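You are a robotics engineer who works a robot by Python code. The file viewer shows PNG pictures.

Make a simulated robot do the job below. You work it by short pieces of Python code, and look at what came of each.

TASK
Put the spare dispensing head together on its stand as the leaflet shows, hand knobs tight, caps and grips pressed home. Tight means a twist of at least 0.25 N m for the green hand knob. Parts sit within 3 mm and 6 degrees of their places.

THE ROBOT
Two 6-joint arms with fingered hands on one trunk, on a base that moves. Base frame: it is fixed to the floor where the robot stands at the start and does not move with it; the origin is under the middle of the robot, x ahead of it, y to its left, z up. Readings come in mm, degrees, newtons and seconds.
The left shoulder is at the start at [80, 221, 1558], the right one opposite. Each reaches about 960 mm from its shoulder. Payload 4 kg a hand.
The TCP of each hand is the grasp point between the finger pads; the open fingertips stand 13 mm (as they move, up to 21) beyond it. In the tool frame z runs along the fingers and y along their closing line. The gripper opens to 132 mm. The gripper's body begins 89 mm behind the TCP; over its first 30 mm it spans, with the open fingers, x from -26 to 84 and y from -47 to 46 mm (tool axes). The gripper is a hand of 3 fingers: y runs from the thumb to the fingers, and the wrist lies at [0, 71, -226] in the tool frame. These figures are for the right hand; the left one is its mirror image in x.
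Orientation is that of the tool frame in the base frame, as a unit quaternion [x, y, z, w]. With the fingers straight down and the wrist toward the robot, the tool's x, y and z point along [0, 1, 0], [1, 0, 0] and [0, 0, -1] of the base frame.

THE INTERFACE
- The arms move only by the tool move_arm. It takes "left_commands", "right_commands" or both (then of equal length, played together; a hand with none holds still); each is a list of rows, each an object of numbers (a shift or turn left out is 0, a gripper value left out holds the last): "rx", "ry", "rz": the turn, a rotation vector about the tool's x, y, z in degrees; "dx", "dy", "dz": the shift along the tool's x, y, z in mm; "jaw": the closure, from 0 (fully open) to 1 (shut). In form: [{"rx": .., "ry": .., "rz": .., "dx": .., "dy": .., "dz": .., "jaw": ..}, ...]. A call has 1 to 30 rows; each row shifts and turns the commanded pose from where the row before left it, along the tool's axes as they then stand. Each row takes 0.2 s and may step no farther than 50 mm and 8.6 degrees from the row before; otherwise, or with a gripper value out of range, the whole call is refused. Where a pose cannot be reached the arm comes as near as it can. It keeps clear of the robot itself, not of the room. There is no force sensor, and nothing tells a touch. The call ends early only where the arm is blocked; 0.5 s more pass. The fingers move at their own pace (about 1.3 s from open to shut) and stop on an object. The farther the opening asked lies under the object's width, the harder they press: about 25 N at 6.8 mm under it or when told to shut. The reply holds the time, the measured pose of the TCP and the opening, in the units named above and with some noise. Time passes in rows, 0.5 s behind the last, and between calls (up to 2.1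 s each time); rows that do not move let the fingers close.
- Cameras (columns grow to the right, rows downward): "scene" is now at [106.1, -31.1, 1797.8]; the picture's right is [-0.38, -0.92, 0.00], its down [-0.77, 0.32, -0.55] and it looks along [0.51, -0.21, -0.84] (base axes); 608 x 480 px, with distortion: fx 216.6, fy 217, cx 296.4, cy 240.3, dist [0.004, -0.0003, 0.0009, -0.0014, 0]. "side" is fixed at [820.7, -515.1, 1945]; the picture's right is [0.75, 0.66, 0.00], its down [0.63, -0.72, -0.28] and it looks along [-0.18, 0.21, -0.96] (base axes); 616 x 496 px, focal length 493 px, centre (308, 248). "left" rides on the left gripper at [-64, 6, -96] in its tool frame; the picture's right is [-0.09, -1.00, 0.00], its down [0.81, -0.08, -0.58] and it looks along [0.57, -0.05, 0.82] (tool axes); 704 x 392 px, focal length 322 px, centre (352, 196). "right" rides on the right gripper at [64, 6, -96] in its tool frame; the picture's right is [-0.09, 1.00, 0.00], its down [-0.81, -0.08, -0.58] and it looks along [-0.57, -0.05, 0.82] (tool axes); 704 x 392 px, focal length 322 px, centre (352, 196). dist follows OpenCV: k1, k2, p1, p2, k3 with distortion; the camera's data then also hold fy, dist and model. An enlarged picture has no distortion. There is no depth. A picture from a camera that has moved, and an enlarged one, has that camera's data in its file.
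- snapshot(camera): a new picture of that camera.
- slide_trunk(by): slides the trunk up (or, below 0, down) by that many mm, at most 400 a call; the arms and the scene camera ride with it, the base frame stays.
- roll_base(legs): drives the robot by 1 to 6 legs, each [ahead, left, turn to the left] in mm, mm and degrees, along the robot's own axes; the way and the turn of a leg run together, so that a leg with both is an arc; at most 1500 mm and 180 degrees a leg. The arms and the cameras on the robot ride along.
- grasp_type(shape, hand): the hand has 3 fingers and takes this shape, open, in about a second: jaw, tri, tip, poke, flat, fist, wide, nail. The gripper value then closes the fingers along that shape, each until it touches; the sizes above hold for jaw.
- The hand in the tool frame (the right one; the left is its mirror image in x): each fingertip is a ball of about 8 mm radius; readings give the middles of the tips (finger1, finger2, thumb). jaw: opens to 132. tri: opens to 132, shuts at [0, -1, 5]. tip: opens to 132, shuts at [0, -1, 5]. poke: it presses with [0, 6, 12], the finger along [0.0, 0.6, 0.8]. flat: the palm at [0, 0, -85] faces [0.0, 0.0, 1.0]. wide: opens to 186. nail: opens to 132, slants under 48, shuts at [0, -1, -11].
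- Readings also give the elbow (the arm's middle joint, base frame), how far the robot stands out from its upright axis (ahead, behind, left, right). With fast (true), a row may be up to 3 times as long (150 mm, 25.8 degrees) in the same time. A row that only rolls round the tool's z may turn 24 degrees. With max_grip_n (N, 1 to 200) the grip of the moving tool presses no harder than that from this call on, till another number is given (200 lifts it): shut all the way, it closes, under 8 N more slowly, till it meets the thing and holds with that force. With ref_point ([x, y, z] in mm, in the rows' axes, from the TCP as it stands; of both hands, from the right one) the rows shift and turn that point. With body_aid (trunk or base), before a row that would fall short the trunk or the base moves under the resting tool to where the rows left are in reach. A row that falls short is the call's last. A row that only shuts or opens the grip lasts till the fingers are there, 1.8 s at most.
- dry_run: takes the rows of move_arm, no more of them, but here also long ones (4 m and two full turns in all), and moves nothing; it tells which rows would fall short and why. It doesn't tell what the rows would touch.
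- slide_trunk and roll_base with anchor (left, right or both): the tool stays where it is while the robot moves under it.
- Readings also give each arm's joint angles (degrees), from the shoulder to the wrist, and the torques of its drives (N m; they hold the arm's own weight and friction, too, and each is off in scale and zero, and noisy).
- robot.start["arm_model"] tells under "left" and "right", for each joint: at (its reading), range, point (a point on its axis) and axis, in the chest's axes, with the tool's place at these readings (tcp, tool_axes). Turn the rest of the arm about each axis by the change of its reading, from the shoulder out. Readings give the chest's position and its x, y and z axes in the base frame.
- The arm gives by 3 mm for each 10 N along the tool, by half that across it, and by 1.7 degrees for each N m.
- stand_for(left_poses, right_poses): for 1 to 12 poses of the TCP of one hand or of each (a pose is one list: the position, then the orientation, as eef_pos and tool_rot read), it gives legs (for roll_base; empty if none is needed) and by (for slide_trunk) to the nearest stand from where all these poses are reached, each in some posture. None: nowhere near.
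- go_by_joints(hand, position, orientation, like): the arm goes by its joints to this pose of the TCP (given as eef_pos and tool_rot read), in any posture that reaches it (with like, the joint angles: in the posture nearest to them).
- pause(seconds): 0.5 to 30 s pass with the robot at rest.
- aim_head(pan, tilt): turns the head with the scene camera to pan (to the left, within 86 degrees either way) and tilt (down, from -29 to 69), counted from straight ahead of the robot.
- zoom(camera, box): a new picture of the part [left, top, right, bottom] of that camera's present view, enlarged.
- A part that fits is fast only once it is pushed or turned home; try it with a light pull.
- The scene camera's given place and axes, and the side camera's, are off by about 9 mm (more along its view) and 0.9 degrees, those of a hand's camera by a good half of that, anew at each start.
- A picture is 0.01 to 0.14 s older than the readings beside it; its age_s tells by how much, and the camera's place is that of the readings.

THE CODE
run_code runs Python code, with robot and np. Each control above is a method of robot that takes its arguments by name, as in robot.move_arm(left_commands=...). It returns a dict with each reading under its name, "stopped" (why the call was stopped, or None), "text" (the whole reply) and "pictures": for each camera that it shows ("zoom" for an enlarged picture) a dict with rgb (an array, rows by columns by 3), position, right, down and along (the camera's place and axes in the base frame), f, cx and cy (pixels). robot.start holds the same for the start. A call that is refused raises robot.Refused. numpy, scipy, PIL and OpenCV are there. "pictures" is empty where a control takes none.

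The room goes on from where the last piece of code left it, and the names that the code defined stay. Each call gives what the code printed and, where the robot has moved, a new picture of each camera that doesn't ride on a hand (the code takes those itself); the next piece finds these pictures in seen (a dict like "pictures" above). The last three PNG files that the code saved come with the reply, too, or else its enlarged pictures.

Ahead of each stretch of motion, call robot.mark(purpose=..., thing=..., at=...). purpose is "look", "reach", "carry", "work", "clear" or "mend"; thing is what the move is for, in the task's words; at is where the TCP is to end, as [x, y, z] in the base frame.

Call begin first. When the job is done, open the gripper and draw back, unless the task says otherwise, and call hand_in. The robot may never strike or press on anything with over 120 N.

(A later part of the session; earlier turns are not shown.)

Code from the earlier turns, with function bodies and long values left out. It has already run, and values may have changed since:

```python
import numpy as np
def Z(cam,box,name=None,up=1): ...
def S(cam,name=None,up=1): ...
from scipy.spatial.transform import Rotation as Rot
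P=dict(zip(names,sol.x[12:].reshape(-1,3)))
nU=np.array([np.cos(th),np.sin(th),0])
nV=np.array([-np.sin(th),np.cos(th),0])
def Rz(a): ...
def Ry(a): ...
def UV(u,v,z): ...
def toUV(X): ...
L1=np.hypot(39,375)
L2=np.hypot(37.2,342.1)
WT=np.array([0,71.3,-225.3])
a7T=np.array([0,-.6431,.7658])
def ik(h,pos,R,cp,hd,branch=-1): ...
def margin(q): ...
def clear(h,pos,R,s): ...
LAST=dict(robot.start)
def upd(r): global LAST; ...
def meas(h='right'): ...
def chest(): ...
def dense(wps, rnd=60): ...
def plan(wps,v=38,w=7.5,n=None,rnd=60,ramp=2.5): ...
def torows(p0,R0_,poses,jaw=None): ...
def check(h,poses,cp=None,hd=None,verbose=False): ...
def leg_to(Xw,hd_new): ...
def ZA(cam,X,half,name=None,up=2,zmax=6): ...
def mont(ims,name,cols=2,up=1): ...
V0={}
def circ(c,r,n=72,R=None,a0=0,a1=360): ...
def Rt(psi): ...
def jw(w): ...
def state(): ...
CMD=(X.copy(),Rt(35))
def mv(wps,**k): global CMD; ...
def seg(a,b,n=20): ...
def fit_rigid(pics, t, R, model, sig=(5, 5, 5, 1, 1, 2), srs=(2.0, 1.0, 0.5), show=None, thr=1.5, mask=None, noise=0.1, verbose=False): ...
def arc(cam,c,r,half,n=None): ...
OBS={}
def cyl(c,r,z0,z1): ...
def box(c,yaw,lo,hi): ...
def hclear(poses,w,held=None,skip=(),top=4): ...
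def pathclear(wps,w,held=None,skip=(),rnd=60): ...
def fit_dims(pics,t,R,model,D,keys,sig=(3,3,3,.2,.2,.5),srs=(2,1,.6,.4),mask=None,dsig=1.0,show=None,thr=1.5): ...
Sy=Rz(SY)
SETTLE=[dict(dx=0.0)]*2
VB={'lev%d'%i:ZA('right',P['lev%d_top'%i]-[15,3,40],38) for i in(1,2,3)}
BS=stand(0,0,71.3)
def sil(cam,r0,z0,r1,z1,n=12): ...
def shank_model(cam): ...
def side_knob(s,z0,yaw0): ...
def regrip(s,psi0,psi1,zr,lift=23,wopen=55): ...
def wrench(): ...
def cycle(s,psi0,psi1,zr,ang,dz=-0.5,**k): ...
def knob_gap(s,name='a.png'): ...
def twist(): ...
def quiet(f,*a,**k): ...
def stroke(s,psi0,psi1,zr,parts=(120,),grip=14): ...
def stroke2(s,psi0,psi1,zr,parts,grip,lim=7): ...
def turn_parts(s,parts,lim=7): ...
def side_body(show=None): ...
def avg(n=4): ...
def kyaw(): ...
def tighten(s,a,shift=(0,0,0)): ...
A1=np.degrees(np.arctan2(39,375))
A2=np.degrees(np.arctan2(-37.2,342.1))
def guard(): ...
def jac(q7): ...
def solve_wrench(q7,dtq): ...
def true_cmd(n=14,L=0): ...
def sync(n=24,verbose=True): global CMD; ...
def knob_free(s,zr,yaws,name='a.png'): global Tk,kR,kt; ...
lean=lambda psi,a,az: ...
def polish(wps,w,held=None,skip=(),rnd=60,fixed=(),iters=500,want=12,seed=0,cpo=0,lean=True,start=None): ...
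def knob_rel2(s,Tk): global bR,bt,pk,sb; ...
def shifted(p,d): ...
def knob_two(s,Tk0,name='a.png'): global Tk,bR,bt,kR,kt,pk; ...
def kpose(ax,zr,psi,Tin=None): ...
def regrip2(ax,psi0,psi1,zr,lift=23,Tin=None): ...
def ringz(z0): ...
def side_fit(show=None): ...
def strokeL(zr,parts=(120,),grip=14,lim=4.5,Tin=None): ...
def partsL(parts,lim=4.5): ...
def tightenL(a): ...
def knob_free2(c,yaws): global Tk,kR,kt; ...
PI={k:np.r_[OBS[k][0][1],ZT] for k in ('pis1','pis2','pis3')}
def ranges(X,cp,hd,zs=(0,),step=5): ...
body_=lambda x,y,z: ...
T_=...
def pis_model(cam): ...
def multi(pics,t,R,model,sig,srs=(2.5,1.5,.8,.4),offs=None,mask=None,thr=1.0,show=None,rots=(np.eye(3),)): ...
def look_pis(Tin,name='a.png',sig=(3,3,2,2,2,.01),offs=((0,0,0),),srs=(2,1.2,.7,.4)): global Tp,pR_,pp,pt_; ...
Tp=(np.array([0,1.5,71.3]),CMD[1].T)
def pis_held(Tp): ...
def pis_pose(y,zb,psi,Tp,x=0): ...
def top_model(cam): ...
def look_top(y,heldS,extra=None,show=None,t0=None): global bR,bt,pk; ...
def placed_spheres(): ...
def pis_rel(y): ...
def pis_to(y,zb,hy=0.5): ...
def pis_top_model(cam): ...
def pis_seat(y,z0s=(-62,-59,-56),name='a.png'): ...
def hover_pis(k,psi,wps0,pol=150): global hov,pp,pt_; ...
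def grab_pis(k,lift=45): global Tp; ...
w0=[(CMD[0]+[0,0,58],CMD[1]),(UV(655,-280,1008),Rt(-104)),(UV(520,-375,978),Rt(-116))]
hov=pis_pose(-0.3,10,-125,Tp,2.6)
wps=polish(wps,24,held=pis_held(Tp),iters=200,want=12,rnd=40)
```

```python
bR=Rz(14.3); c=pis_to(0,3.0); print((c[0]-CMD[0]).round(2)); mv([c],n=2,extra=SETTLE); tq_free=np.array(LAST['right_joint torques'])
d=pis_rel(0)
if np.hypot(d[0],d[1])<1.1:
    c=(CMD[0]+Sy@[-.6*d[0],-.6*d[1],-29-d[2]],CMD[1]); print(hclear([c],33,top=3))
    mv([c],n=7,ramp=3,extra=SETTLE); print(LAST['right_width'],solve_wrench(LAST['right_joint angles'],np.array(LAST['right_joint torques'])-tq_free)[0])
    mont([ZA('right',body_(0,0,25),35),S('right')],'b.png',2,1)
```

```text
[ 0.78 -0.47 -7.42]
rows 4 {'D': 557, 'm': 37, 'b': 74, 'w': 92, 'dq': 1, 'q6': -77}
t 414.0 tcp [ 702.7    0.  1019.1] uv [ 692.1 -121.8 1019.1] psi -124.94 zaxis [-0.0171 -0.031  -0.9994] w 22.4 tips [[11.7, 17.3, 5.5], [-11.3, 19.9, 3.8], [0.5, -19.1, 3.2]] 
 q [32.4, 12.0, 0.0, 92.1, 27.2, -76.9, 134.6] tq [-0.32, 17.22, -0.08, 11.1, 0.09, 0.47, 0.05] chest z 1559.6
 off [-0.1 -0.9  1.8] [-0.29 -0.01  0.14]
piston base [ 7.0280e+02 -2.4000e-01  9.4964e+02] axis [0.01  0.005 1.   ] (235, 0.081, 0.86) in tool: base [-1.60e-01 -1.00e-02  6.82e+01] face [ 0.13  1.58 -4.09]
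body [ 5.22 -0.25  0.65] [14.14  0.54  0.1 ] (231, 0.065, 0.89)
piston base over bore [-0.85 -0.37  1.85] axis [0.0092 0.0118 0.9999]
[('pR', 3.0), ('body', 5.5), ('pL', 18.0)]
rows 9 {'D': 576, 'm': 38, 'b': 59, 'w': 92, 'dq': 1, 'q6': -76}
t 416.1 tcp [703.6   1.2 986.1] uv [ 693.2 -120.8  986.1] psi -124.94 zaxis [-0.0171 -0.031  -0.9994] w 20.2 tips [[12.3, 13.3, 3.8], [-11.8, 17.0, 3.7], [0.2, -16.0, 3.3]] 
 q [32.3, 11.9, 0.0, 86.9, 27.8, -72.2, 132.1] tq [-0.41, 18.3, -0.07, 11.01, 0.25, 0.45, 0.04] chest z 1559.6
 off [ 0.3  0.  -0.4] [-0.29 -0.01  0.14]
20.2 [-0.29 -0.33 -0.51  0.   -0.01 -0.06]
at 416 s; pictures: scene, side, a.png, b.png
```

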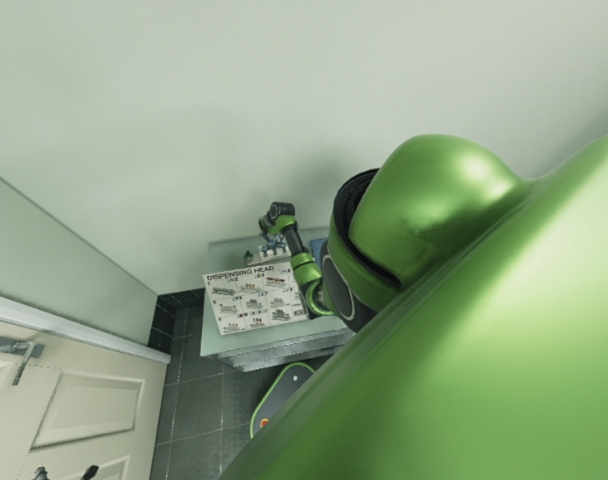

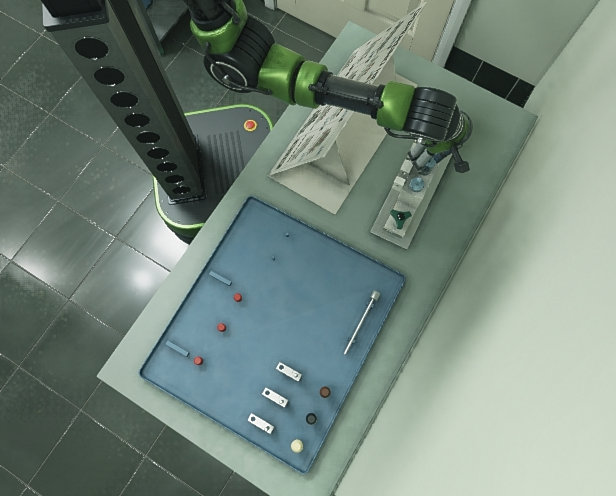

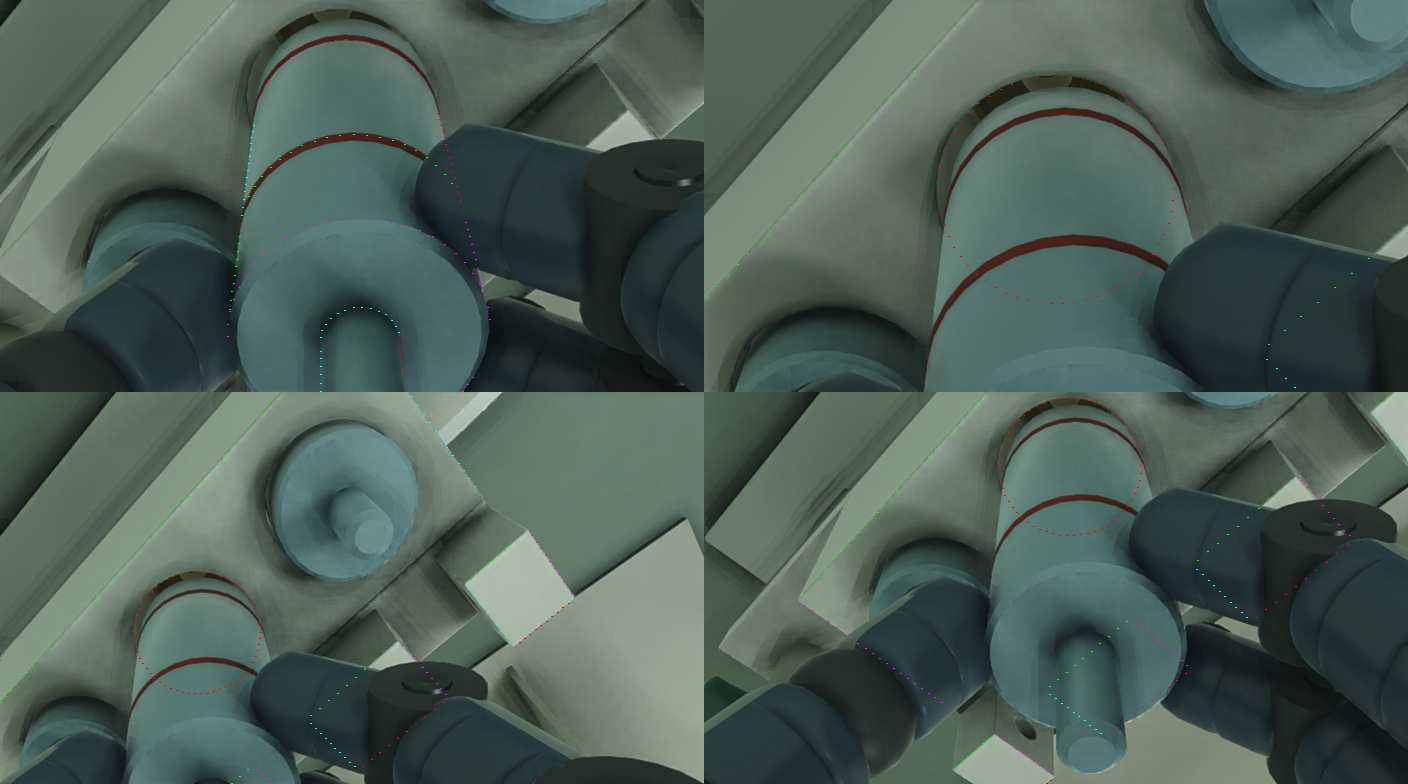

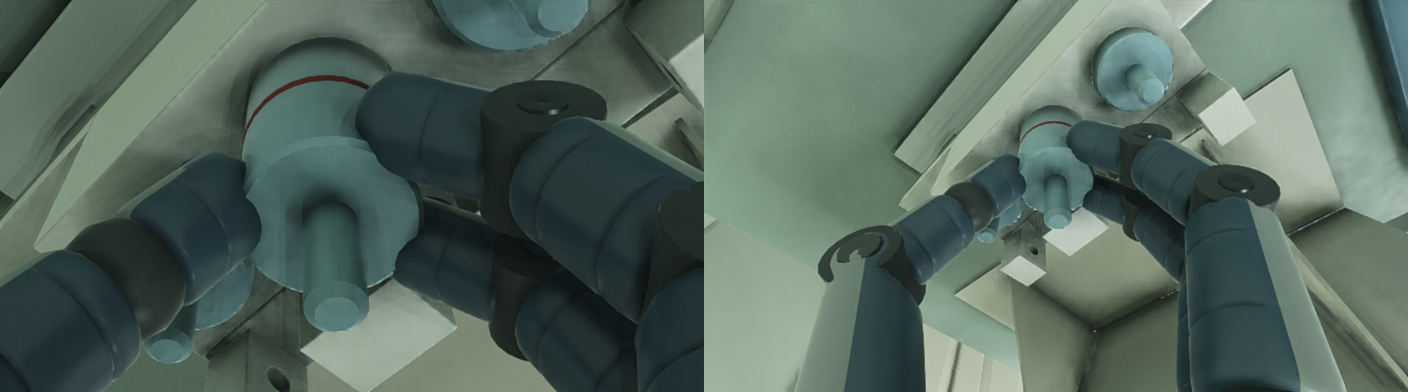

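```python
robot.mark(purpose='clear',thing='third blue piston',at=[float(x) for x in CMD[0]+[0,0,45]])
upd(robot.move_arm(right_commands=[dict(jaw=jw(32)),dict(dx=0.0)])); sync(40); state()
PLACED=[44,-44,0]; OBS['pM']=[cyl(body_(0,0,0),15,BS[2],BS[2]+14),cyl(body_(0,0,0),4.5,BS[2],BS[2]+36)]
look_top(0,None,placed_spheres(),t0=BS+Sy@[5,0,.5]); d=pis_seat(-44,name='a.png'); d=pis_seat(0,name='b.png')
```

```text
sync n 40 rms 0.97 drift [0.11 0.07 0.48] [-0.07  0.13 -0.04] meas-cmd [ 0.23  0.33 -0.33 -0.22 -0.14  0.18]
t 417.5 tcp [703.6   1.6 986.6] uv [ 693.2 -120.4  986.6] psi -124.94 zaxis [-0.0171 -0.031  -0.9994] w 33.3 tips [[12.0, 22.3, 5.5], [-11.4, 22.3, 5.9], [-1.0, -25.2, 3.1]] 
 q [32.3, 11.9, 0.0, 87.0, 27.8, -72.2, 132.2] tq [0.23, 17.04, -0.13, 10.25, 0.13, 0.37, -0.01] chest z 1559.6
body [ 5.66 -0.97  0.96] [1.416e+01 3.000e-01 1.000e-02] (223, 0.05, 0.93)
hand: piston base [  0.11  -0.67 -58.51] top face 13.79 (115, 0.037, 0.91)
hand: piston base [  0.71  -0.49 -58.57] top face 13.73 (112, 0.039, 0.87)
at 418 s; pictures: scene, side, a.png, b.png
```

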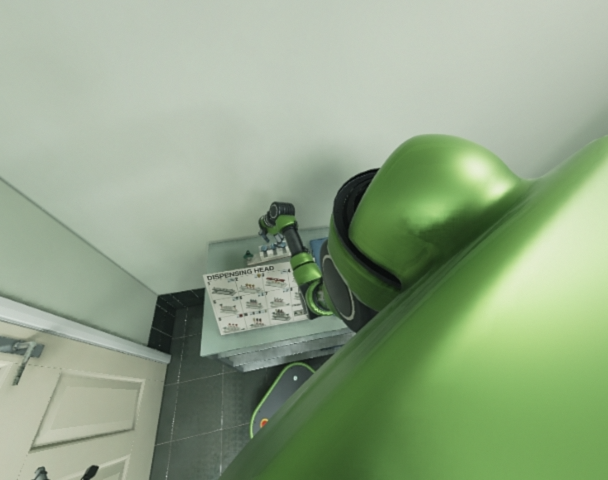

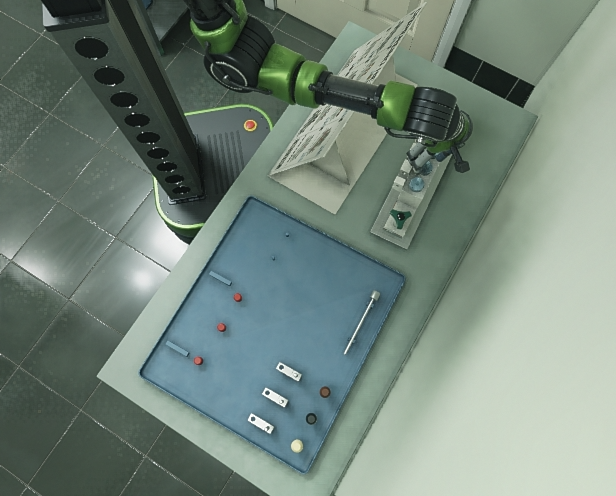

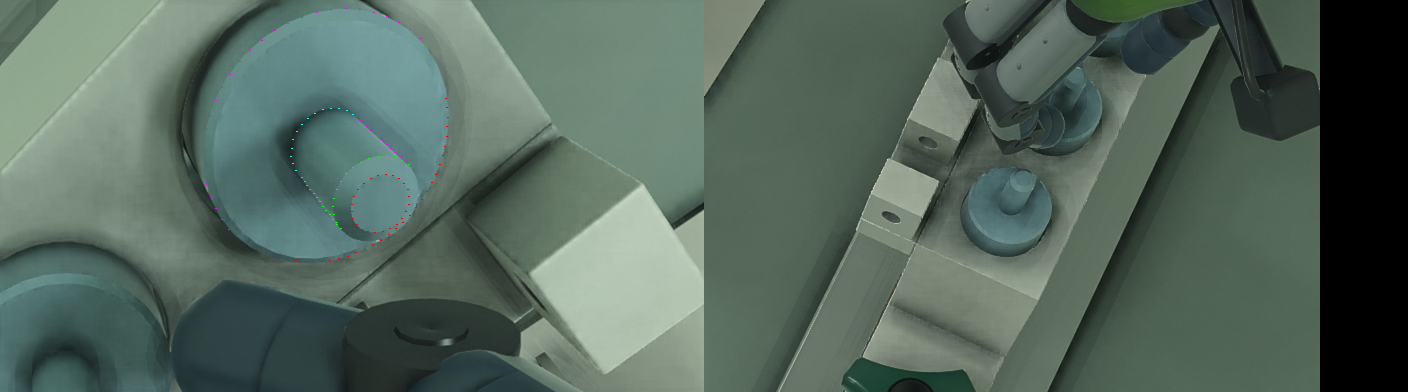

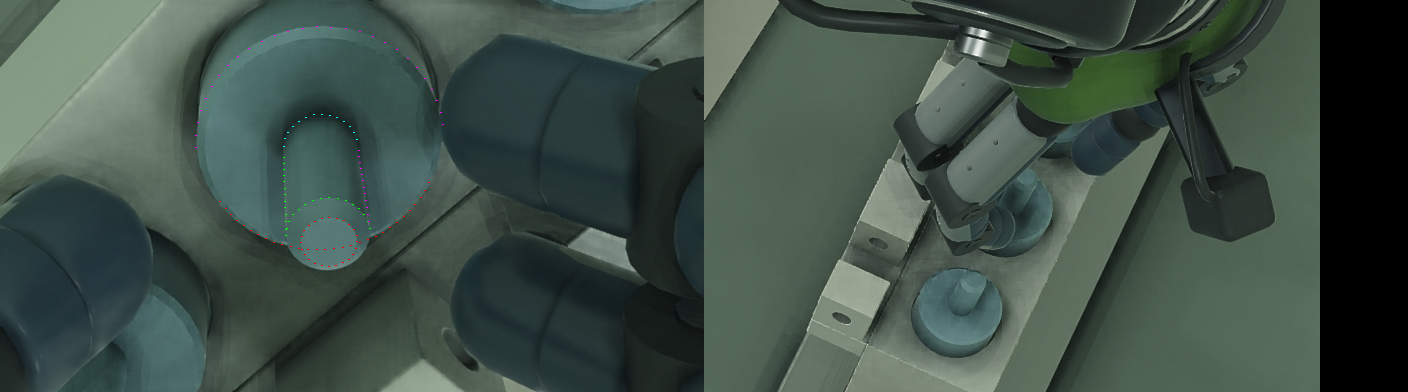

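```python
for D_ in (V0,VB):
    for p_ in D_.values(): p_.setdefault('cam','right')
mont([V0['lev'],V0['lev1'],VB['lev2'],VB['lev3']],'a.png',2,1)
a=ZA('side',UV(660,-697,845),60); a2=ZA('side',UV(660,-638,850),20); mont([a,a2],'b.png',2,1.1)
c=Z('scene',[262,296,296,322],'c.png',1.5)
```

```text
at 418 s; pictures: a.png, b.png, c.png
```

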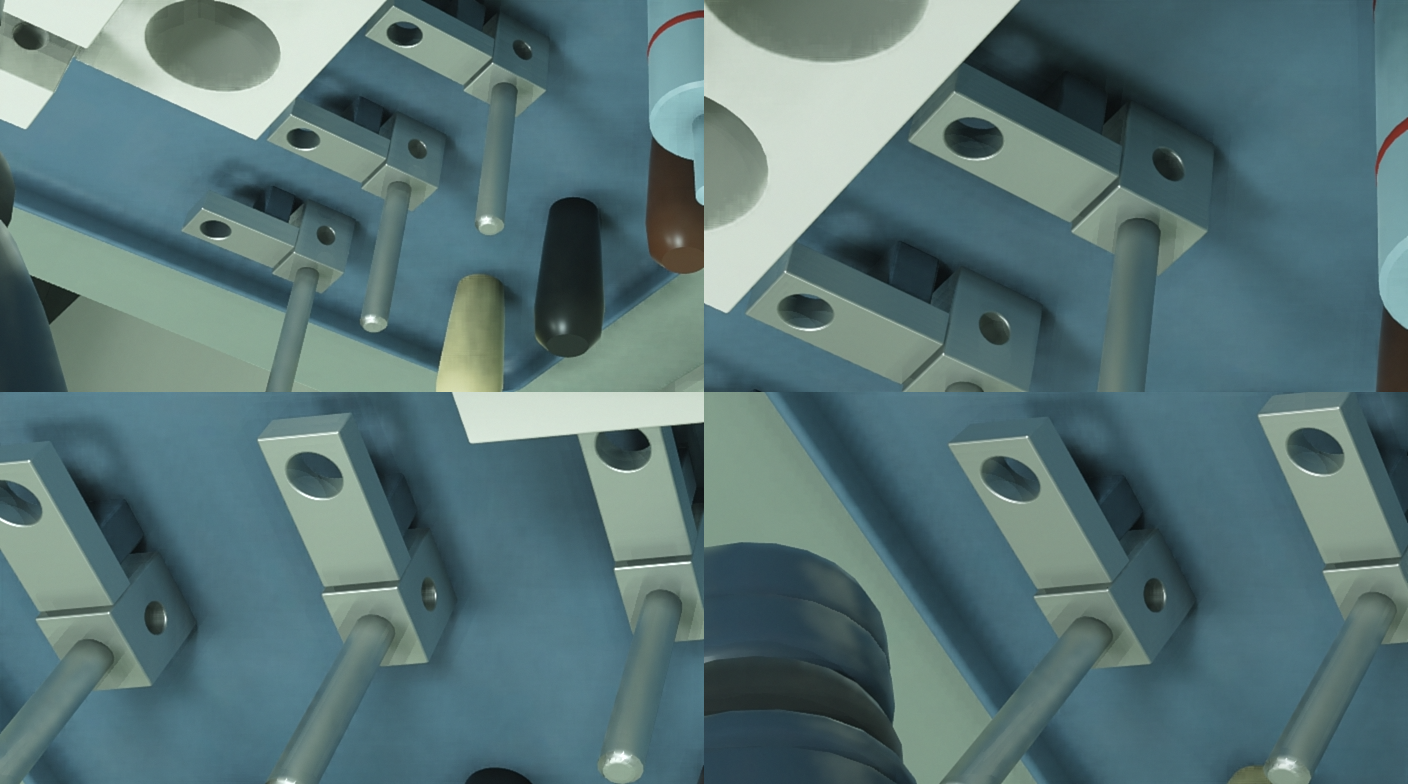

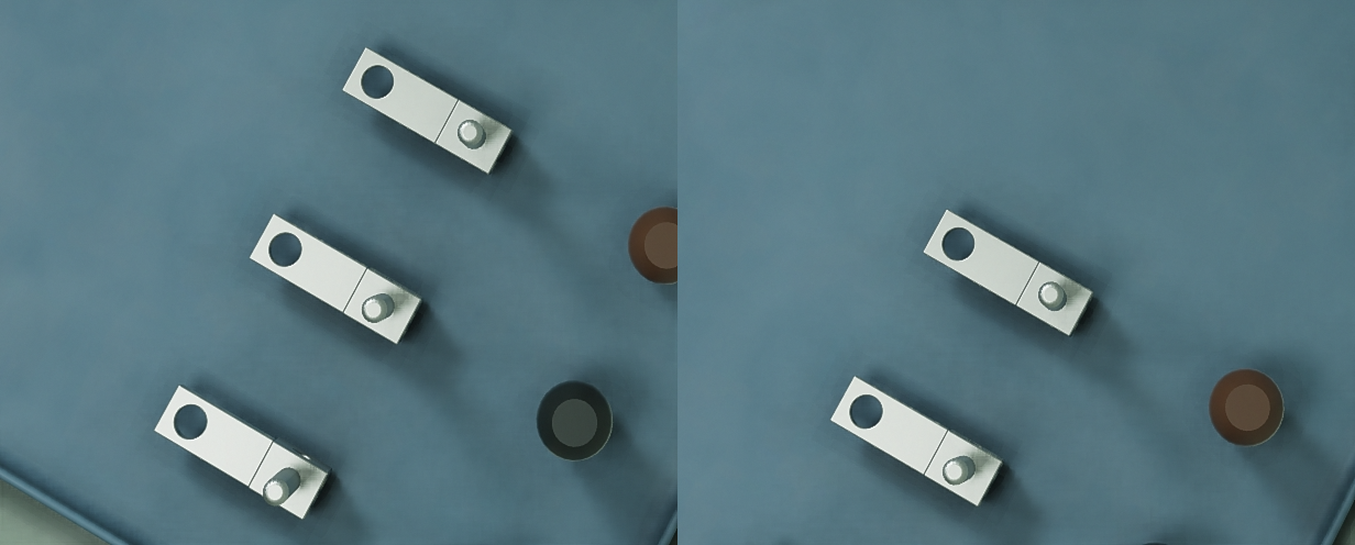

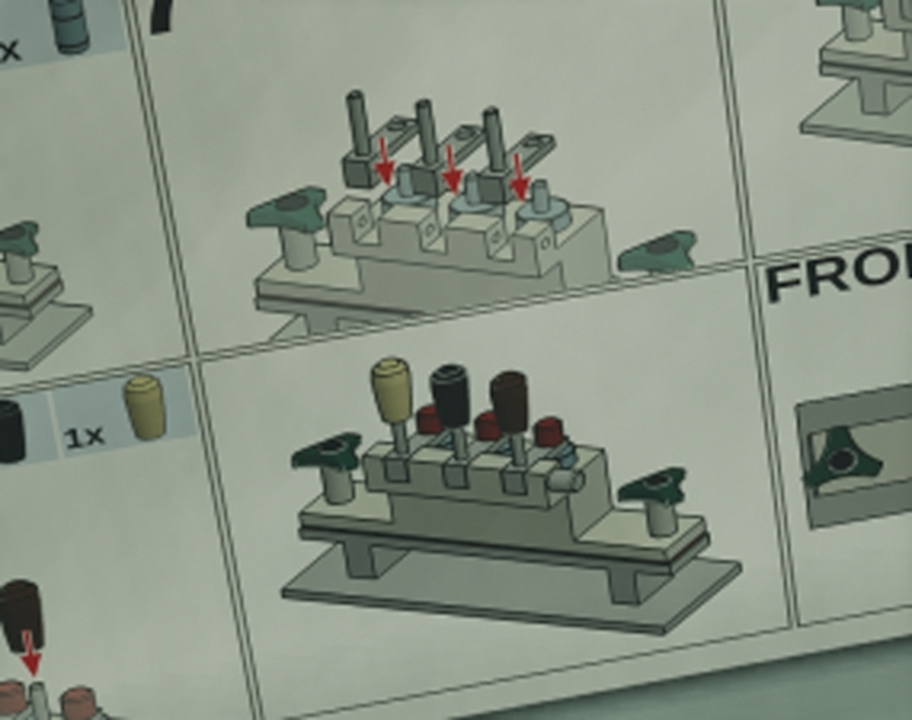

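```python
LD=dict(hx=10.,w=8.,ht=10.,hb=-10.5,at=8.5,ab=2.5,ax=44.,cx=36.,rh=5.3,rp=4.,pz=55.,pc=1.2,rx=3.6)
def lev_model(cam):
    g=LD; hx,w,ht,hb,at,ab,ax=[g[k] for k in('hx','w','ht','hb','at','ab','ax')]; sy=1 if cam[1]>0 else -1
    C=[circ((g['cx'],0,at),g['rh'],36),seg((ax,-w+1,at),(ax,w-1,at),10),seg((hx,-w+1,ht),(hx,w-1,ht),10),seg((-hx,-w+1,ht),(-hx,w-1,ht),10)]
    for s in(1,-1): C+=[seg((hx+3,s*w,at),(ax-1,s*w,at),20),seg((-hx+1,s*w,ht),(hx-1,s*w,ht),12)]
    if abs(cam[1])>w+15:
        a=np.radians(np.linspace(0,360,24,endpoint=False)); C+=[np.stack([g['rx']*np.cos(a),0*a+sy*w,g['rx']*np.sin(a)],1)]
        C+=[seg((hx+14,sy*w,ab),(ax-1,sy*w,ab),12),seg((-hx+1,sy*w,hb),(hx-1,sy*w,hb),12),seg((-hx,sy*w,hb+1),(-hx,sy*w,ht-1),12),seg((hx,sy*w,hb+1),(hx,sy*w,ab-1),8),seg((ax,sy*w,ab+1),(ax,sy*w,at-1),5)]
    if cam[0]>ax+15: C+=[seg((ax,-w+1,ab),(ax,w-1,ab),10)]
    if cam[0]<-hx-15: C+=[seg((-hx,-w+1,hb),(-hx,w-1,hb),10)]+[seg((-hx,s*w,hb+1),(-hx,s*w,ht-1),10) for s in (1,-1)]
    if np.hypot(cam[0],cam[1])>12: C+=sil(cam,g['rp'],ht+2,g['rp'],g['pz']-3,20)+[arc(cam,(0,0,ht),g['rp'],75,12)]
    C+=[arc(cam,(0,0,g['pz']),g['rp']-g['pc'],-70,10)]
    return C
def lev_mask(t,R,other=None):
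    # the post hides what lies behind it
    def m(q,X):
        c=R.T@(q['position']-t); Y=(X-t)@R; d=c-Y; a=(d[:,:2]**2).sum(1); s=np.clip(-(Y[:,:2]*d[:,:2]).sum(1)/a,0,1); Q=Y+s[:,None]*d
        hid=(np.hypot(Q[:,0],Q[:,1])<LD['rp']+1.2)&(Q[:,2]<LD['pz']+2)&(np.hypot(Y[:,0],Y[:,1])>LD['rp']+.3)&(s>0)
        return ~hid if other is None else (~hid)&other(q,X)
    return m
LEVS={}; sh=[]
for k in ('lev1','lev2','lev3'):
    a=ZA('side',P[k+'_top']+np.array([-15,0,-45]),20); t0=np.r_[P[k+'_top'][:2],838.]
    t,R,m=multi([a],t0,Rz(192.6),lev_model,(2,2,.3,.05,.05,2),srs=(2.5,1.5,.8),show=sh,thr=2); LEVS[k]=(t,R); print(k,t.round(2),Rot.from_matrix(R).as_euler('ZXY',degrees=True).round(2),m)
sh2=[]
for p_,k in ((V0['lev1'],'lev1'),(VB['lev2'],'lev2')):
    t,R=LEVS[k]; t,R,m=multi([p_],t,R,lev_model,(2,2,2,.1,.1,1),show=sh2,mask=lev_mask(t,R)); print(t,m)
mont([sh[0][50:442],sh[2][50:442]]+sh2,'a.png',2,1)
```

```text
lev1 [ 775.16 -511.81  837.21] [-1.6735e+02  1.2000e-01  3.0000e-02] (201, 0.115, 0.69)
lev2 [ 788.24 -570.95  837.11] [-168.35    0.49    0.24] (257, 0.172, 0.58)
lev3 [ 801.   -629.2   836.95] [-1.6799e+02  7.0000e-02 -6.0000e-02] (249, 0.199, 0.51)
[ 774.96312835 -512.72975829  837.93202798] (204, 0.092, 0.82)
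[ 790.64711797 -572.99386333  833.66385544] (161, 0.085, 0.79)
at 418 s; pictures: a.png
```

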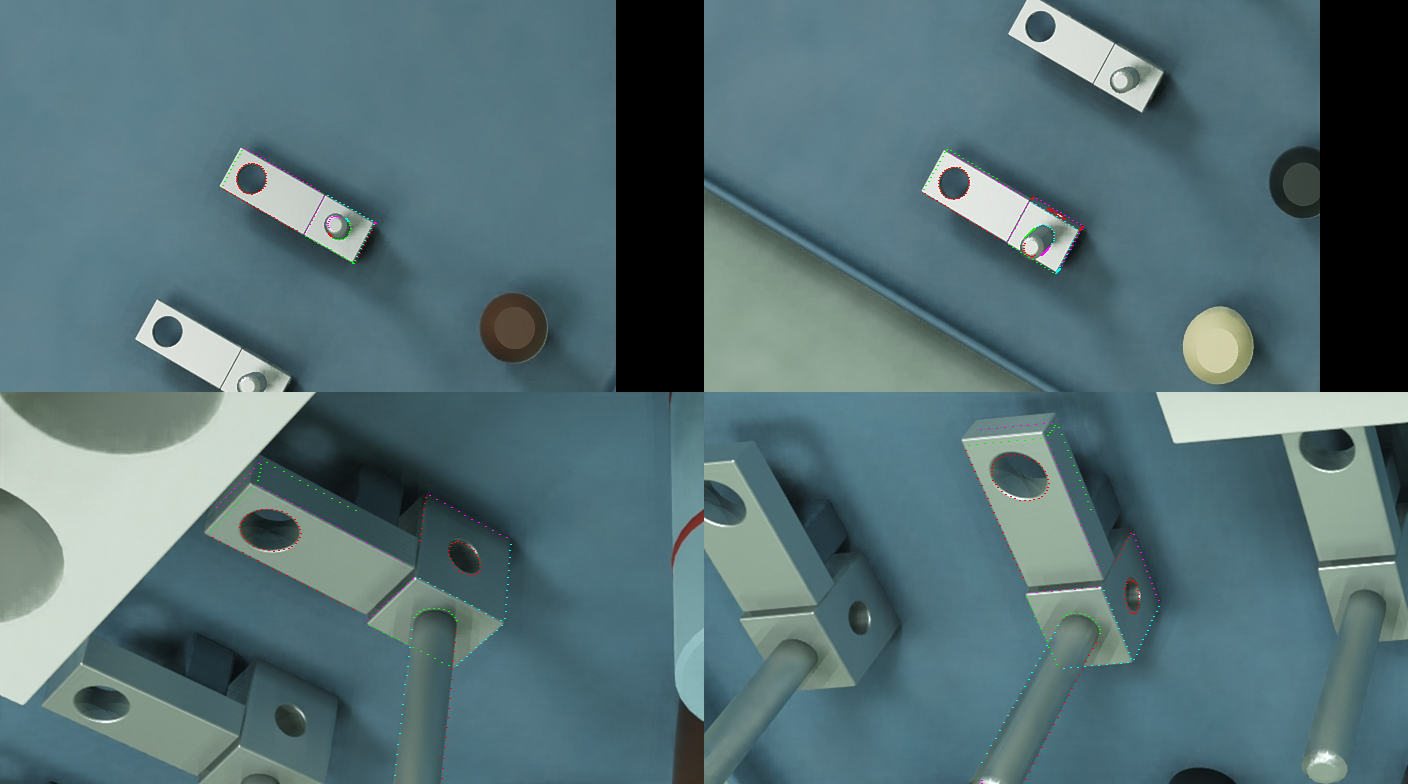

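```python
LD.update(ax=45.,ab=1.,w=7.9); sh=[]
ks=['w','ht','hb','at','ab','ax','rh','rp','rx','hx']
t,R,m=fit_dims([V0['lev1']],np.array([774.96,-512.73,837.9]),Rz(192.4),lev_model,LD,ks,sig=(1,1,1,.1,.1,.5),srs=(1.2,.8,.5,.3),dsig=1,mask=lev_mask(np.array([774.96,-512.73,837.9]),Rz(192.4)),show=sh,thr=.8); print(t,m,Rot.from_matrix(R).as_euler('ZXY',degrees=True).round(2))
t0=np.array([790.65,-573,833.7]); t,R,m=multi([VB['lev2']],t0,Rz(192.4),lev_model,(2,2,2,.1,.1,1),mask=lev_mask(t0,Rz(192.4)),offs=[(0,0,0),(-1.5,1,2)])
t,R,m=fit_dims([VB['lev2']],t,R,lev_model,LD,ks,sig=(1,1,1,.1,.1,.5),srs=(.8,.5,.3),dsig=.4,mask=lev_mask(t,R),show=sh,thr=.8); print(t,m,Rot.from_matrix(R).as_euler('ZXY',degrees=True).round(2))
t0=np.array([774.96,-512.73,837.9]); t,R,m=fit_dims([V0['lev']],t0,Rz(192.4),lev_model,LD,['pz'],sig=(.3,.3,.3,.1,.1,.5),srs=(2,1,.5),dsig=2,mask=lev_mask(t0,Rz(192.4)),show=sh,thr=.8)
mont(sh,'a.png',2,1)
```

```text
{'w': 7.91, 'ht': 10.58, 'hb': -10.45, 'at': 8.52, 'ab': 1.22, 'ax': 44.81, 'rh': 5.22, 'rp': 3.94, 'rx': 3.5, 'hx': 9.88}
[ 775.2330081  -512.85665501  837.25940378] (244, 0.027, 0.96) [-1.6763e+02  3.0000e-02  4.0000e-02]
{'w': 7.84, 'ht': 10.69, 'hb': -11.2, 'at': 8.72, 'ab': 1.38, 'ax': 44.84, 'rh': 5.22, 'rp': 3.94, 'rx': 3.53, 'hx': 9.93}
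[ 788.46443401 -571.80335861  835.51497828] (252, 0.038, 0.98) [-1.6761e+02 -1.3000e-01  3.0000e-02]
{'pz': 55.63}
at 418 s; pictures: a.png
```

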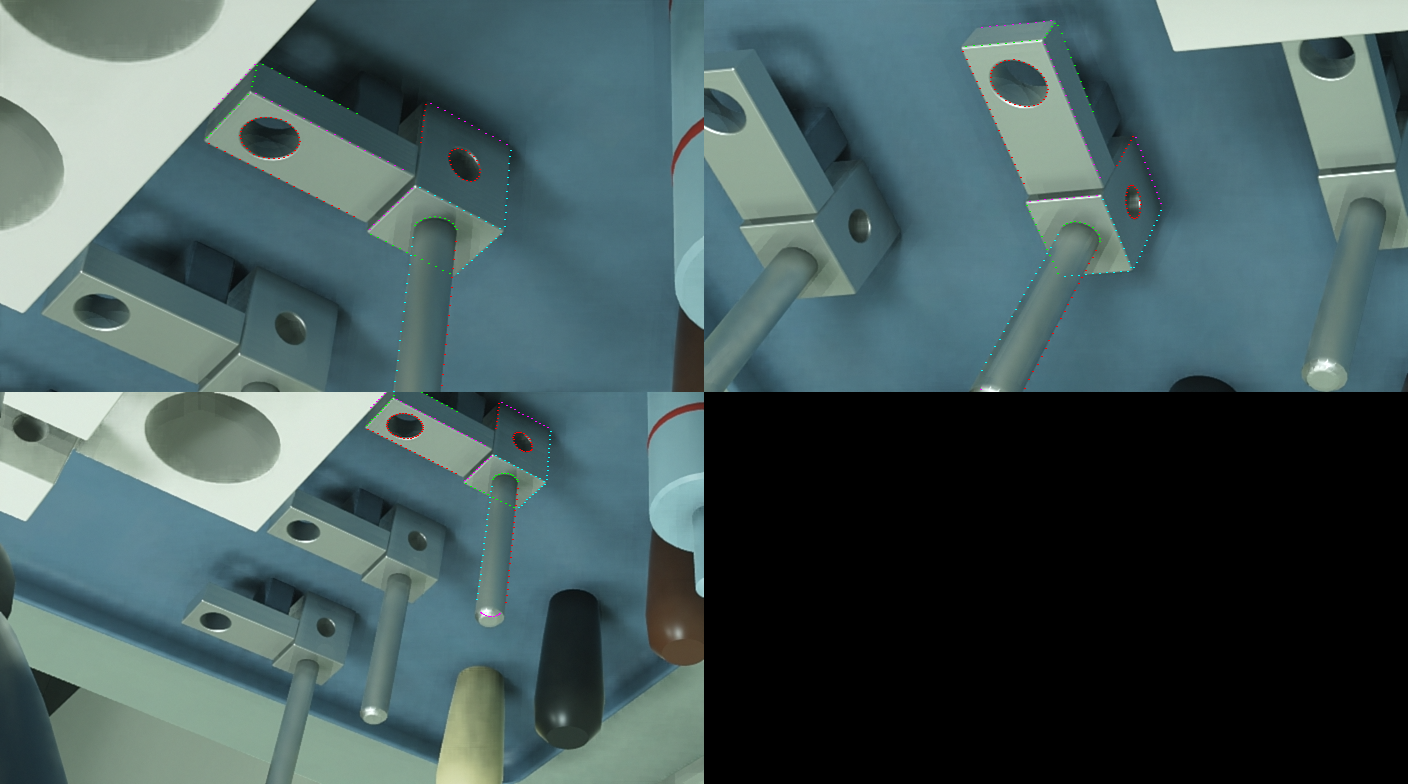

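```python
LD.update(w=7.9,ht=10.65,hb=-10.7,at=8.6,ab=1.3,ax=44.85,rh=5.22,rp=3.95,rx=3.5,hx=9.9,pz=55.7)
def Rlean(beta,alpha):
    # tool z points to table azimuth beta, alpha from straight down; tool x (camera) on top
    b=np.radians(beta+9.98); a=np.radians(alpha); h=np.array([np.cos(b),np.sin(b),0])
    z=h*np.sin(a)+np.array([0,0,-np.cos(a)]); x=h*np.cos(a)+np.array([0,0,np.sin(a)]); return np.stack([x,np.cross(z,x),z],1)
for k in ('lev1','lev2','lev3'):
    a=ZA('side',LEVS[k][0]+np.array([-15,0,8]),20); t,R,m=fit_rigid([a],np.r_[LEVS[k][0][:2],837.5],Rz(192.4),lev_model,sig=(2,2,.1,.05,.05,2),srs=(1.5,.8),thr=2); LEVS[k]=(t,Rz(192.4)); print(k,t.round(2),Rot.from_matrix(R).as_euler('ZXY',degrees=True).round(2),m)
def lev_obs(t,yaw): return [cyl(t,4,t[2],t[2]+56),box(t,yaw,(-10,-8,-11),(10,8,11)),box(t,yaw,(10,-8,1),(45,8,9))]
for k in LEVS: OBS[k]=lev_obs(LEVS[k][0],192.4)
cp0,hd0=chest(); GZ=42.
def ok_(X,R,cp,hd,zs):
    o=check('right',[(X+[0,0,z],R) for z in zs],cp,hd); return o
for dv in (-200,-260,-320):
  for cz in (1400,1450,1490):
    cp=np.r_[(cp0+dv*nV)[:2],cz]
    for beta in (65,80):
        a=[ok_(LEVS[k][0]+[0,0,GZ],Rlean(beta-181.9,60),cp,hd0,(0,60)) for k in ('lev1','lev3')]
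        b=[ok_(body_(-36,y,11+GZ),Rlean(beta,60),cp,hd0,(0,45)) for y in (44,-44)]
        print(dv,cz,beta,[(o['D'],o['m'],o['b'],o['w']) for o in a+b])
```

```text
lev1 [ 775.29 -511.88  837.44] [-1.6747e+02  1.3000e-01  6.0000e-02] (205, 0.081, 0.8)
lev2 [ 788.34 -570.64  837.42] [-167.96    0.36    0.27] (269, 0.157, 0.6)
lev3 [ 801.17 -628.93  837.37] [-1.6769e+02  5.0000e-02  9.0000e-02] (260, 0.123, 0.74)
-200 1400 65 [(643, 1, 109, 88), (655, -4, 170, 83), (540, 17, 7, 150), (526, 7, 43, 143)]
-200 1400 80 [(602, -7, 117, 115), (615, -6, 172, 110), (585, 3, 19, 109), (572, -6, 70, 103)]
-200 1450 65 [(676, 9, 109, 88), (688, 5, 175, 83), (569, 20, 7, 150), (555, 10, 43, 143)]
-200 1450 80 [(637, -1, 118, 115), (649, -8, 176, 110), (611, 6, 19, 109), (599, -4, 70, 103)]
-200 1490 65 [(704, 17, 109, 88), (715, 14, 177, 83), (593, 22, 11, 150), (580, 12, 43, 143)]
-200 1490 80 [(667, 7, 118, 115), (678, 1, 180, 110), (634, 8, 24, 109), (622, -1, 70, 103)]
-260 1400 65 [(648, 4, 136, 88), (649, -1, 200, 83), (561, 23, 18, 150), (538, 14, 43, 143)]
-260 1400 80 [(607, -5, 137, 115), (608, -3, 203, 110), (605, 10, 35, 109), (583, 1, 70, 103)]
-260 1450 65 [(680, 12, 135, 88), (681, 7, 202, 83), (588, 26, 19, 150), (566, 17, 43, 143)]
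-260 1450 80 [(642, 3, 135, 115), (642, -4, 205, 110), (630, 12, 36, 109), (609, 3, 70, 103)]
-260 1490 65 [(708, 20, 133, 88), (709, 15, 203, 83), (612, 29, 22, 150), (591, 19, 43, 143)]
-260 1490 80 [(671, 10, 133, 115), (671, 4, 208, 110), (652, 14, 41, 109), (632, 5, 70, 103)]
-320 1400 65 [(657, 8, 159, 88), (647, 2, 229, 83), (588, 29, 27, 150), (556, 20, 43, 143)]
-320 1400 80 [(617, -1, 138, 115), (606, -7, 233, 110), (629, 15, 48, 109), (600, 7, 70, 103)]
-320 1450 65 [(690, 16, 156, 88), (680, 10, 228, 83), (614, 33, 29, 150), (583, 23, 43, 143)]
-320 1450 80 [(651, 7, 138, 115), (641, 0, 235, 110), (654, 18, 51, 109), (626, 9, 70, 103)]
-320 1490 65 [(717, 23, 154, 88), (708, 17, 227, 83), (636, 35, 33, 150), (607, 26, 43, 143)]
-320 1490 80 [(680, 14, 138, 115), (670, 7, 236, 110), (675, 21, 57, 109), (648, 11, 70, 103)]
at 418 s; pictures: 2558_zoom.png, 2560_zoom.png, 2562_zoom.png
```

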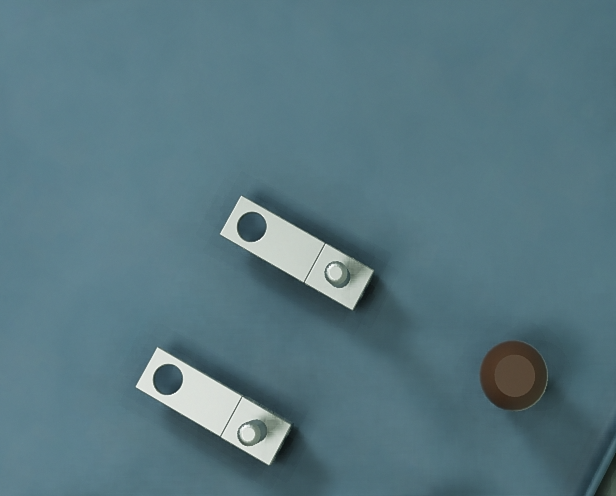

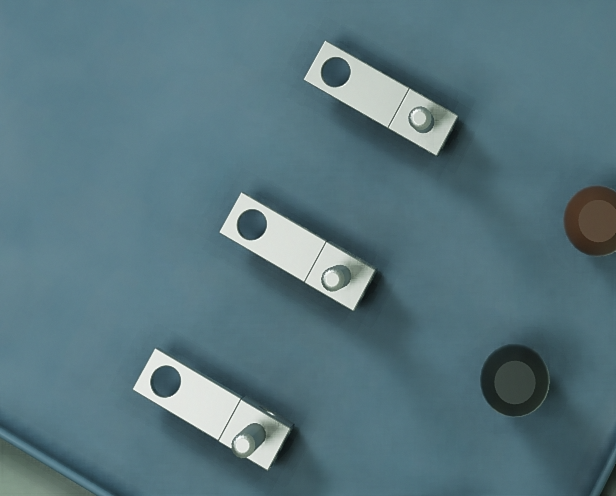

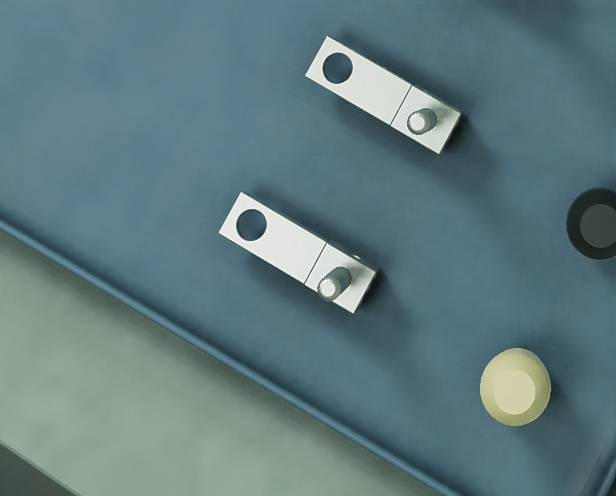

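```python
cpN=np.r_[(cp0-260*nV)[:2],1485]
for t in np.linspace(0,1,14):
    X=UV(677-25*t,-697+575*t,960+70*min(1,2*t)); R=Rlean(-112+182*t,60); s=ik('right',X,R,cpN,hd0); s2=ik('right',X,R,cpN,hd0,1)
    print(round(-112+182*t),round(s['D']),s['q'].round(0),s2['q'][3:].round(0),np.round(clear('right',X,R,s)),toUV(s['w']).round(0),toUV(s['el']).round(0))
for k,(X,zs) in T_.items():
    if k.startswith(('pin','cap','brown','cream','grip','bore')): print('   ',k,ranges(X,cpN,hd0,zs,10))
```

```text
-112 634 [  39.   16.   69.  -68.  -70. -163.] [112.  70.  17.] [174.  94.] [ 684. -489. 1073.] [ 346. -503. 1136.]
-98 591 [  34.    8.   82.  -65.  -64. -171.] [115.  64.   9.] [141. 122.] [ 632. -450. 1083.] [ 293. -497. 1119.]
-84 552 [  29.    1.   92.  -61.  -58. -179.] [119.  58.   1.] [ 93. 131.] [ 582. -422. 1094.] [ 247. -499. 1111.]
-70 517 [ 25.  -5. 101. -55. -51. 172.] [125.  51.  -8.] [ 66. 135.] [ 537. -405. 1105.] [ 209. -507. 1108.]
-56 488 [ 21. -10. 107. -46. -43. 161.] [134.  43. -19.] [ 60. 142.] [ 501. -398. 1116.] [ 179. -518. 1109.]
-42 464 [ 20. -14. 112. -32. -37. 145.] [148.  37. -35.] [ 69. 152.] [ 475. -398. 1126.] [ 156. -528. 1111.]
-28 445 [ 19. -16. 116. -11. -33. 122.] [169.  33. -58.] [ 66. 162.] [ 460. -403. 1137.] [ 142. -534. 1114.]
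-14 438 [ 20. -17. 117.  14. -34.  95.] [-166.   34.  -85.] [ 46. 175.] [ 457. -409. 1143.] [ 138. -534. 1114.]
0 443 [ 22. -15. 117.  35. -41.  72.] [-145.   41. -108.] [ 28. 177.] [ 466. -414. 1143.] [ 144. -530. 1113.]
14 455 [ 24. -12. 114.  49. -52.  57.] [-131.   52. -123.] [ 13. 168.] [ 488. -415. 1143.] [ 162. -522. 1110.]
28 477 [ 24.  -8. 109.  57. -64.  47.] [-123.   64. -133.] [  5. 160.] [ 519. -409. 1143.] [ 192. -512. 1108.]
42 507 [ 24.  -1. 103.  63. -75.  40.] [-117.   75. -140.] [  8. 153.] [ 559. -394. 1143.] [ 233. -499. 1109.]
56 546 [ 22.   7.  94.  66. -86.  34.] [-114.   86. -146.] [ 25. 148.] [ 604. -368. 1143.] [ 280. -482. 1117.]
70 593 [ 20.  16.  82.  68. -95.  26.] [-112.   95. -154.] [ 47. 142.] [ 652. -330. 1143.] [ 333. -457. 1135.]
    boreL [(-200, -150), (-120, -50), (130, 200)]
    boreR [(-200, -160), (-130, -50), (120, 200)]
    pin [(-200, -190), (-160, -60), (70, 170), (200, 200)]
    pinS [(-200, -170), (-140, -60), (110, 190)]
    pinE [(-200, -160), (-130, -40), (110, 200)]
    cap1 [(-200, -200), (-180, -90), (70, 160), (180, 200)]
    cap3 [(-200, -120), (40, 130), (150, 200)]
    brown [(-180, -80), (70, 150), (180, 200)]
    cream [(-190, -130), (80, 140), (170, 200)]
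    gripL [(-200, -150), (-120, -40), (130, 200)]
at 418 s; pictures: none, as the robot has not moved
```

```python
robot.mark(purpose='reach',thing='first lever',at=[float(x) for x in LEVS['lev1'][0]+[0,0,42]])
c=(CMD[0]+[0,0,75],Rt(-120)); print(pathclear([c],32)); mv([c],n=4,ramp=1.5)
x,y,h=LAST['robot x, y, heading']; tgt=np.array([x,y,0])-260*nV-2*nU; lg=leg_to(tgt,h); print(lg,toUV(np.array([x,y,0])))
upd(robot.roll_base(legs=[lg])); state(); print(LAST['robot x, y, heading'],toUV(np.r_[LAST['robot x, y, heading'][:2],0]))
upd(robot.slide_trunk(by=float(1485-LAST['chest position'][2]))); CMD=meas(); sync(40); state()
```

```text
[('pR', 3.5), ('body', 6.2), ('pM', 8.5), ('pL', 18.2)]
rows 4 {'D': 570, 'm': 31, 'b': 64, 'w': 90, 'dq': 4, 'q6': -84}
t 418.8 tcp [7.0570e+02 4.0000e-01 1.0636e+03] uv [ 695.1 -121.9 1063.6] psi -120.02 zaxis [ 3.9e-03 -7.0e-04 -1.0e+00] w 33.5 tips [[12.0, 22.3, 5.5], [-11.4, 22.3, 5.9], [-1.0, -25.2, 3.1]] 
 q [33.3, 13.4, 0.0, 97.4, 30.2, -84.0, 132.4] tq [0.85, 17.82, -0.19, 10.39, 0.19, 0.33, 0.03] chest z 1559.6
 off [ 2.3 -0.9  1.7] [-0.04 -0.23 -0.02]
[-174.52045625857454, -192.73455929671493, 0.0] [  -5.72510918 -138.70668017    0.        ]
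t 421.6 tcp [ 747.1 -257.5 1062.5] uv [ 691.2 -383.1 1062.5] psi -120.02 zaxis [ 3.9e-03 -7.0e-04 -1.0e+00] w 33.5 tips [[12.0, 22.3, 5.5], [-11.4, 22.3, 5.9], [-1.0, -25.2, 3.1]] 
 q [33.3, 13.4, 0.0, 97.4, 30.2, -84.0, 132.5] tq [0.89, 17.11, -0.14, 10.28, 0.19, 0.32, -0.01] chest z 1559.6
[59.0, -393.4, 51.4] [ -10.07072251 -397.67215209    0.        ]
sync n 40 rms 1.04 drift [ 0.5   0.36 -1.1 ] [-0.05 -0.08  0.03] meas-cmd [-0.5  -0.36  1.1   0.05  0.08 -0.03]
t 423.2 tcp [ 746.9 -258.5  989.4] uv [ 690.8 -384.   989.4] psi -120.02 zaxis [ 3.9e-03 -7.0e-04 -1.0e+00] w 33.5 tips [[12.0, 22.3, 5.5], [-11.4, 22.3, 5.9], [-1.0, -25.2, 3.1]] 
 q [33.3, 13.4, 0.0, 97.4, 30.2, -83.9, 132.5] tq [0.14, 17.16, -0.08, 9.63, 0.16, 0.45, -0.04] chest z 1486.6
at 423 s; pictures: scene, side
```

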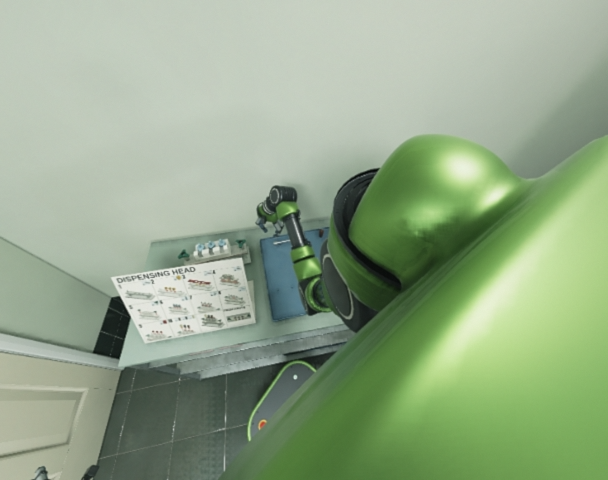

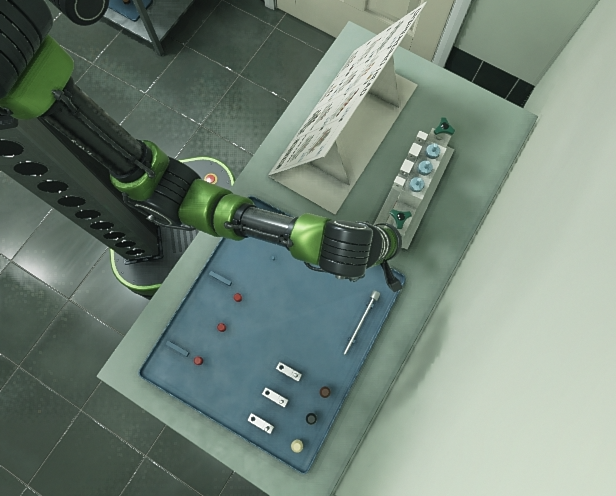

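```python
_x=np.array([1.,0,0]); _a=np.array(a7T,float)/np.linalg.norm(a7T); M0_=np.stack([[0,1,0],np.cross([0,0,-1.],[0,1,0]),[0,0,-1.]],1)@np.stack([_x,np.cross(_a,_x),_a],1).T
def fk2(q,cp,hd):
    yaw,q2,q4,roll,q6,q7=-q[0],q[1],q[2],-q[3],q[4],-q[5]; Rc=Rz(hd); r_=np.radians
    R=Rc@Rz(yaw)@Ry(-(q2+q4))@Rz(roll)@Ry(-q6)@Rz(q7)@M0_
    w=np.array([76,-220.,0])+Rz(yaw)@np.array([L1*np.sin(r_(q2+A1))+L2*np.sin(r_(q2+q4+A2)),0,-L1*np.cos(r_(q2+A1))-L2*np.cos(r_(q2+q4+A2))])
    return cp+Rc@w-R@WT,R
cp,hd=chest(); s=ik('right',*CMD,cp,hd); p_,R_=fk2(s['q'],cp,hd); print(s['q'].round(1),(p_-CMD[0]).round(2),np.abs(R_-CMD[1]).max())
def swing(way,end,b0,b1,start=None,mid=(0,0,0),t0=0.,t1=1.,rnd=60,v=42,w=7.8,ramp=2.5,verbose=True):
    start=CMD if start is None else start; cp,hd=chest()
    q0=ik('right',*start,cp,hd,b0)['q']; q1=ik('right',*end,cp,hd,b1)['q']
    D=dense([(p,np.eye(3)) for p in [start[0]]+list(way)+[end[0]]],rnd); Pp=np.array([d[0] for d in D])[np.linspace(0,399,160).round().astype(int)]
    T=np.linspace(0,1,len(Pp)); Q=[];Rs=[]; qa=q0[:3].copy()
    for t,X in zip(T,Pp):
        u=np.clip((t-t0)/(t1-t0),0,1); u=.6*u+.4*u*u*(3-2*u)
        qw=q0[3:]+(q1[3:]-q0[3:])*u+np.array(mid)*np.sin(np.pi*u)
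        for it in range(6):
            e=X-fk2(np.r_[qa,qw],cp,hd)[0]
            if np.abs(e).max()<1e-3: break
            J=np.stack([(fk2(np.r_[qa+.01*np.eye(3)[i],qw],cp,hd)[0]-(X-e))/.01 for i in range(3)],1); qa=qa+np.linalg.solve(J,e)
        Q.append(np.r_[qa,qw]); Rs.append(fk2(Q[-1],cp,hd)[1])
    Q=np.array(Q); Rr=Rot.from_matrix(Rs); ds=np.maximum(np.linalg.norm(np.diff(Pp,axis=0),axis=1)/v,np.degrees((Rr[:-1].inv()*Rr[1:]).magnitude())/w); S_=np.r_[0,np.cumsum(ds)]
    n=int(np.ceil(S_[-1]+ramp)); k=np.arange(n)+.5; sp=np.minimum(1,np.minimum(k,n-k)/ramp); ss=np.cumsum(sp)/sp.sum()*S_[-1]
    qs=np.stack([np.interp(ss,S_,Q[:,i]) for i in range(6)],1); poses=[fk2(q,cp,hd) for q in qs]; poses[-1]=end
    cl=np.array([clear('right',p,R,ik('right',p,R,cp,hd,1 if q[4]>0 else -1)) for (p,R),q in zip(poses,qs)])
    if verbose: print('rows',n,'margin',round(min(margin(q) for q in qs)),'board,wall',cl.min(0).round(),'max dq',np.abs(np.diff(qs,axis=0)).max(0).round(),'J6 near 0',qs[np.argsort(np.abs(qs[:,4]))[:2],4].round(1),'qmax',qs[:,2].max().round())
    return poses,qs
BETA=70.; ALPHA=60.; BT=BETA-181.9
LIN=np.array([0,.5,2.5])
def lev_grasp(t,up_=0): R=Rlean(BT,ALPHA); return (t+[0,0,GZ+up_]-R@LIN,R)
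hov=lev_grasp(LEVS['lev1'][0]+[2,-1,0],48)
poses,qs=swing([UV(680,-520,985),UV(678,-630,965)],hov,-1,1,t1=.95); print(qs[::3].round(0)); print(hclear(poses,34))
rows=torows(*CMD,poses); print(robot.dry_run(right_commands=rows[:30])['text'])
```

```text
[ 33.2  13.6  96.5  30.3 -83.3 132.1] [0. 0. 0.] 1.2259383069734495e-06
rows 23 margin 33 board,wall [92. 94.] max dq [ 3.  5.  8.  5. 11.  7.] J6 near 0 [ 2.  -8.8] qmax 110.0
[[ 34.  13.  98.  31. -82. 131.]
 [ 41.  -0. 108.  40. -65. 120.]
 [ 45. -12. 110.  53. -39. 103.]
 [ 40. -18. 107.  68.  -9.  82.]
 [ 31. -15. 101.  84.  22.  61.]
 [ 28.  -5.  93.  96.  47.  45.]
 [ 30.   7.  81. 106.  65.  33.]
 [ 32.  19.  61. 110.  74.  27.]]
[('lev1', 20.2), ('lev2', 50.7), ('brown', 53.8), ('black', 65.7)]
every row is in reach
right fingertips at the last pose, as now bent (base frame): [[753.0, -516.0, 937.0], [756.0, -505.0, 916.0], [802.0, -519.0, 928.0]]
at 423 s; pictures: scene, side
```

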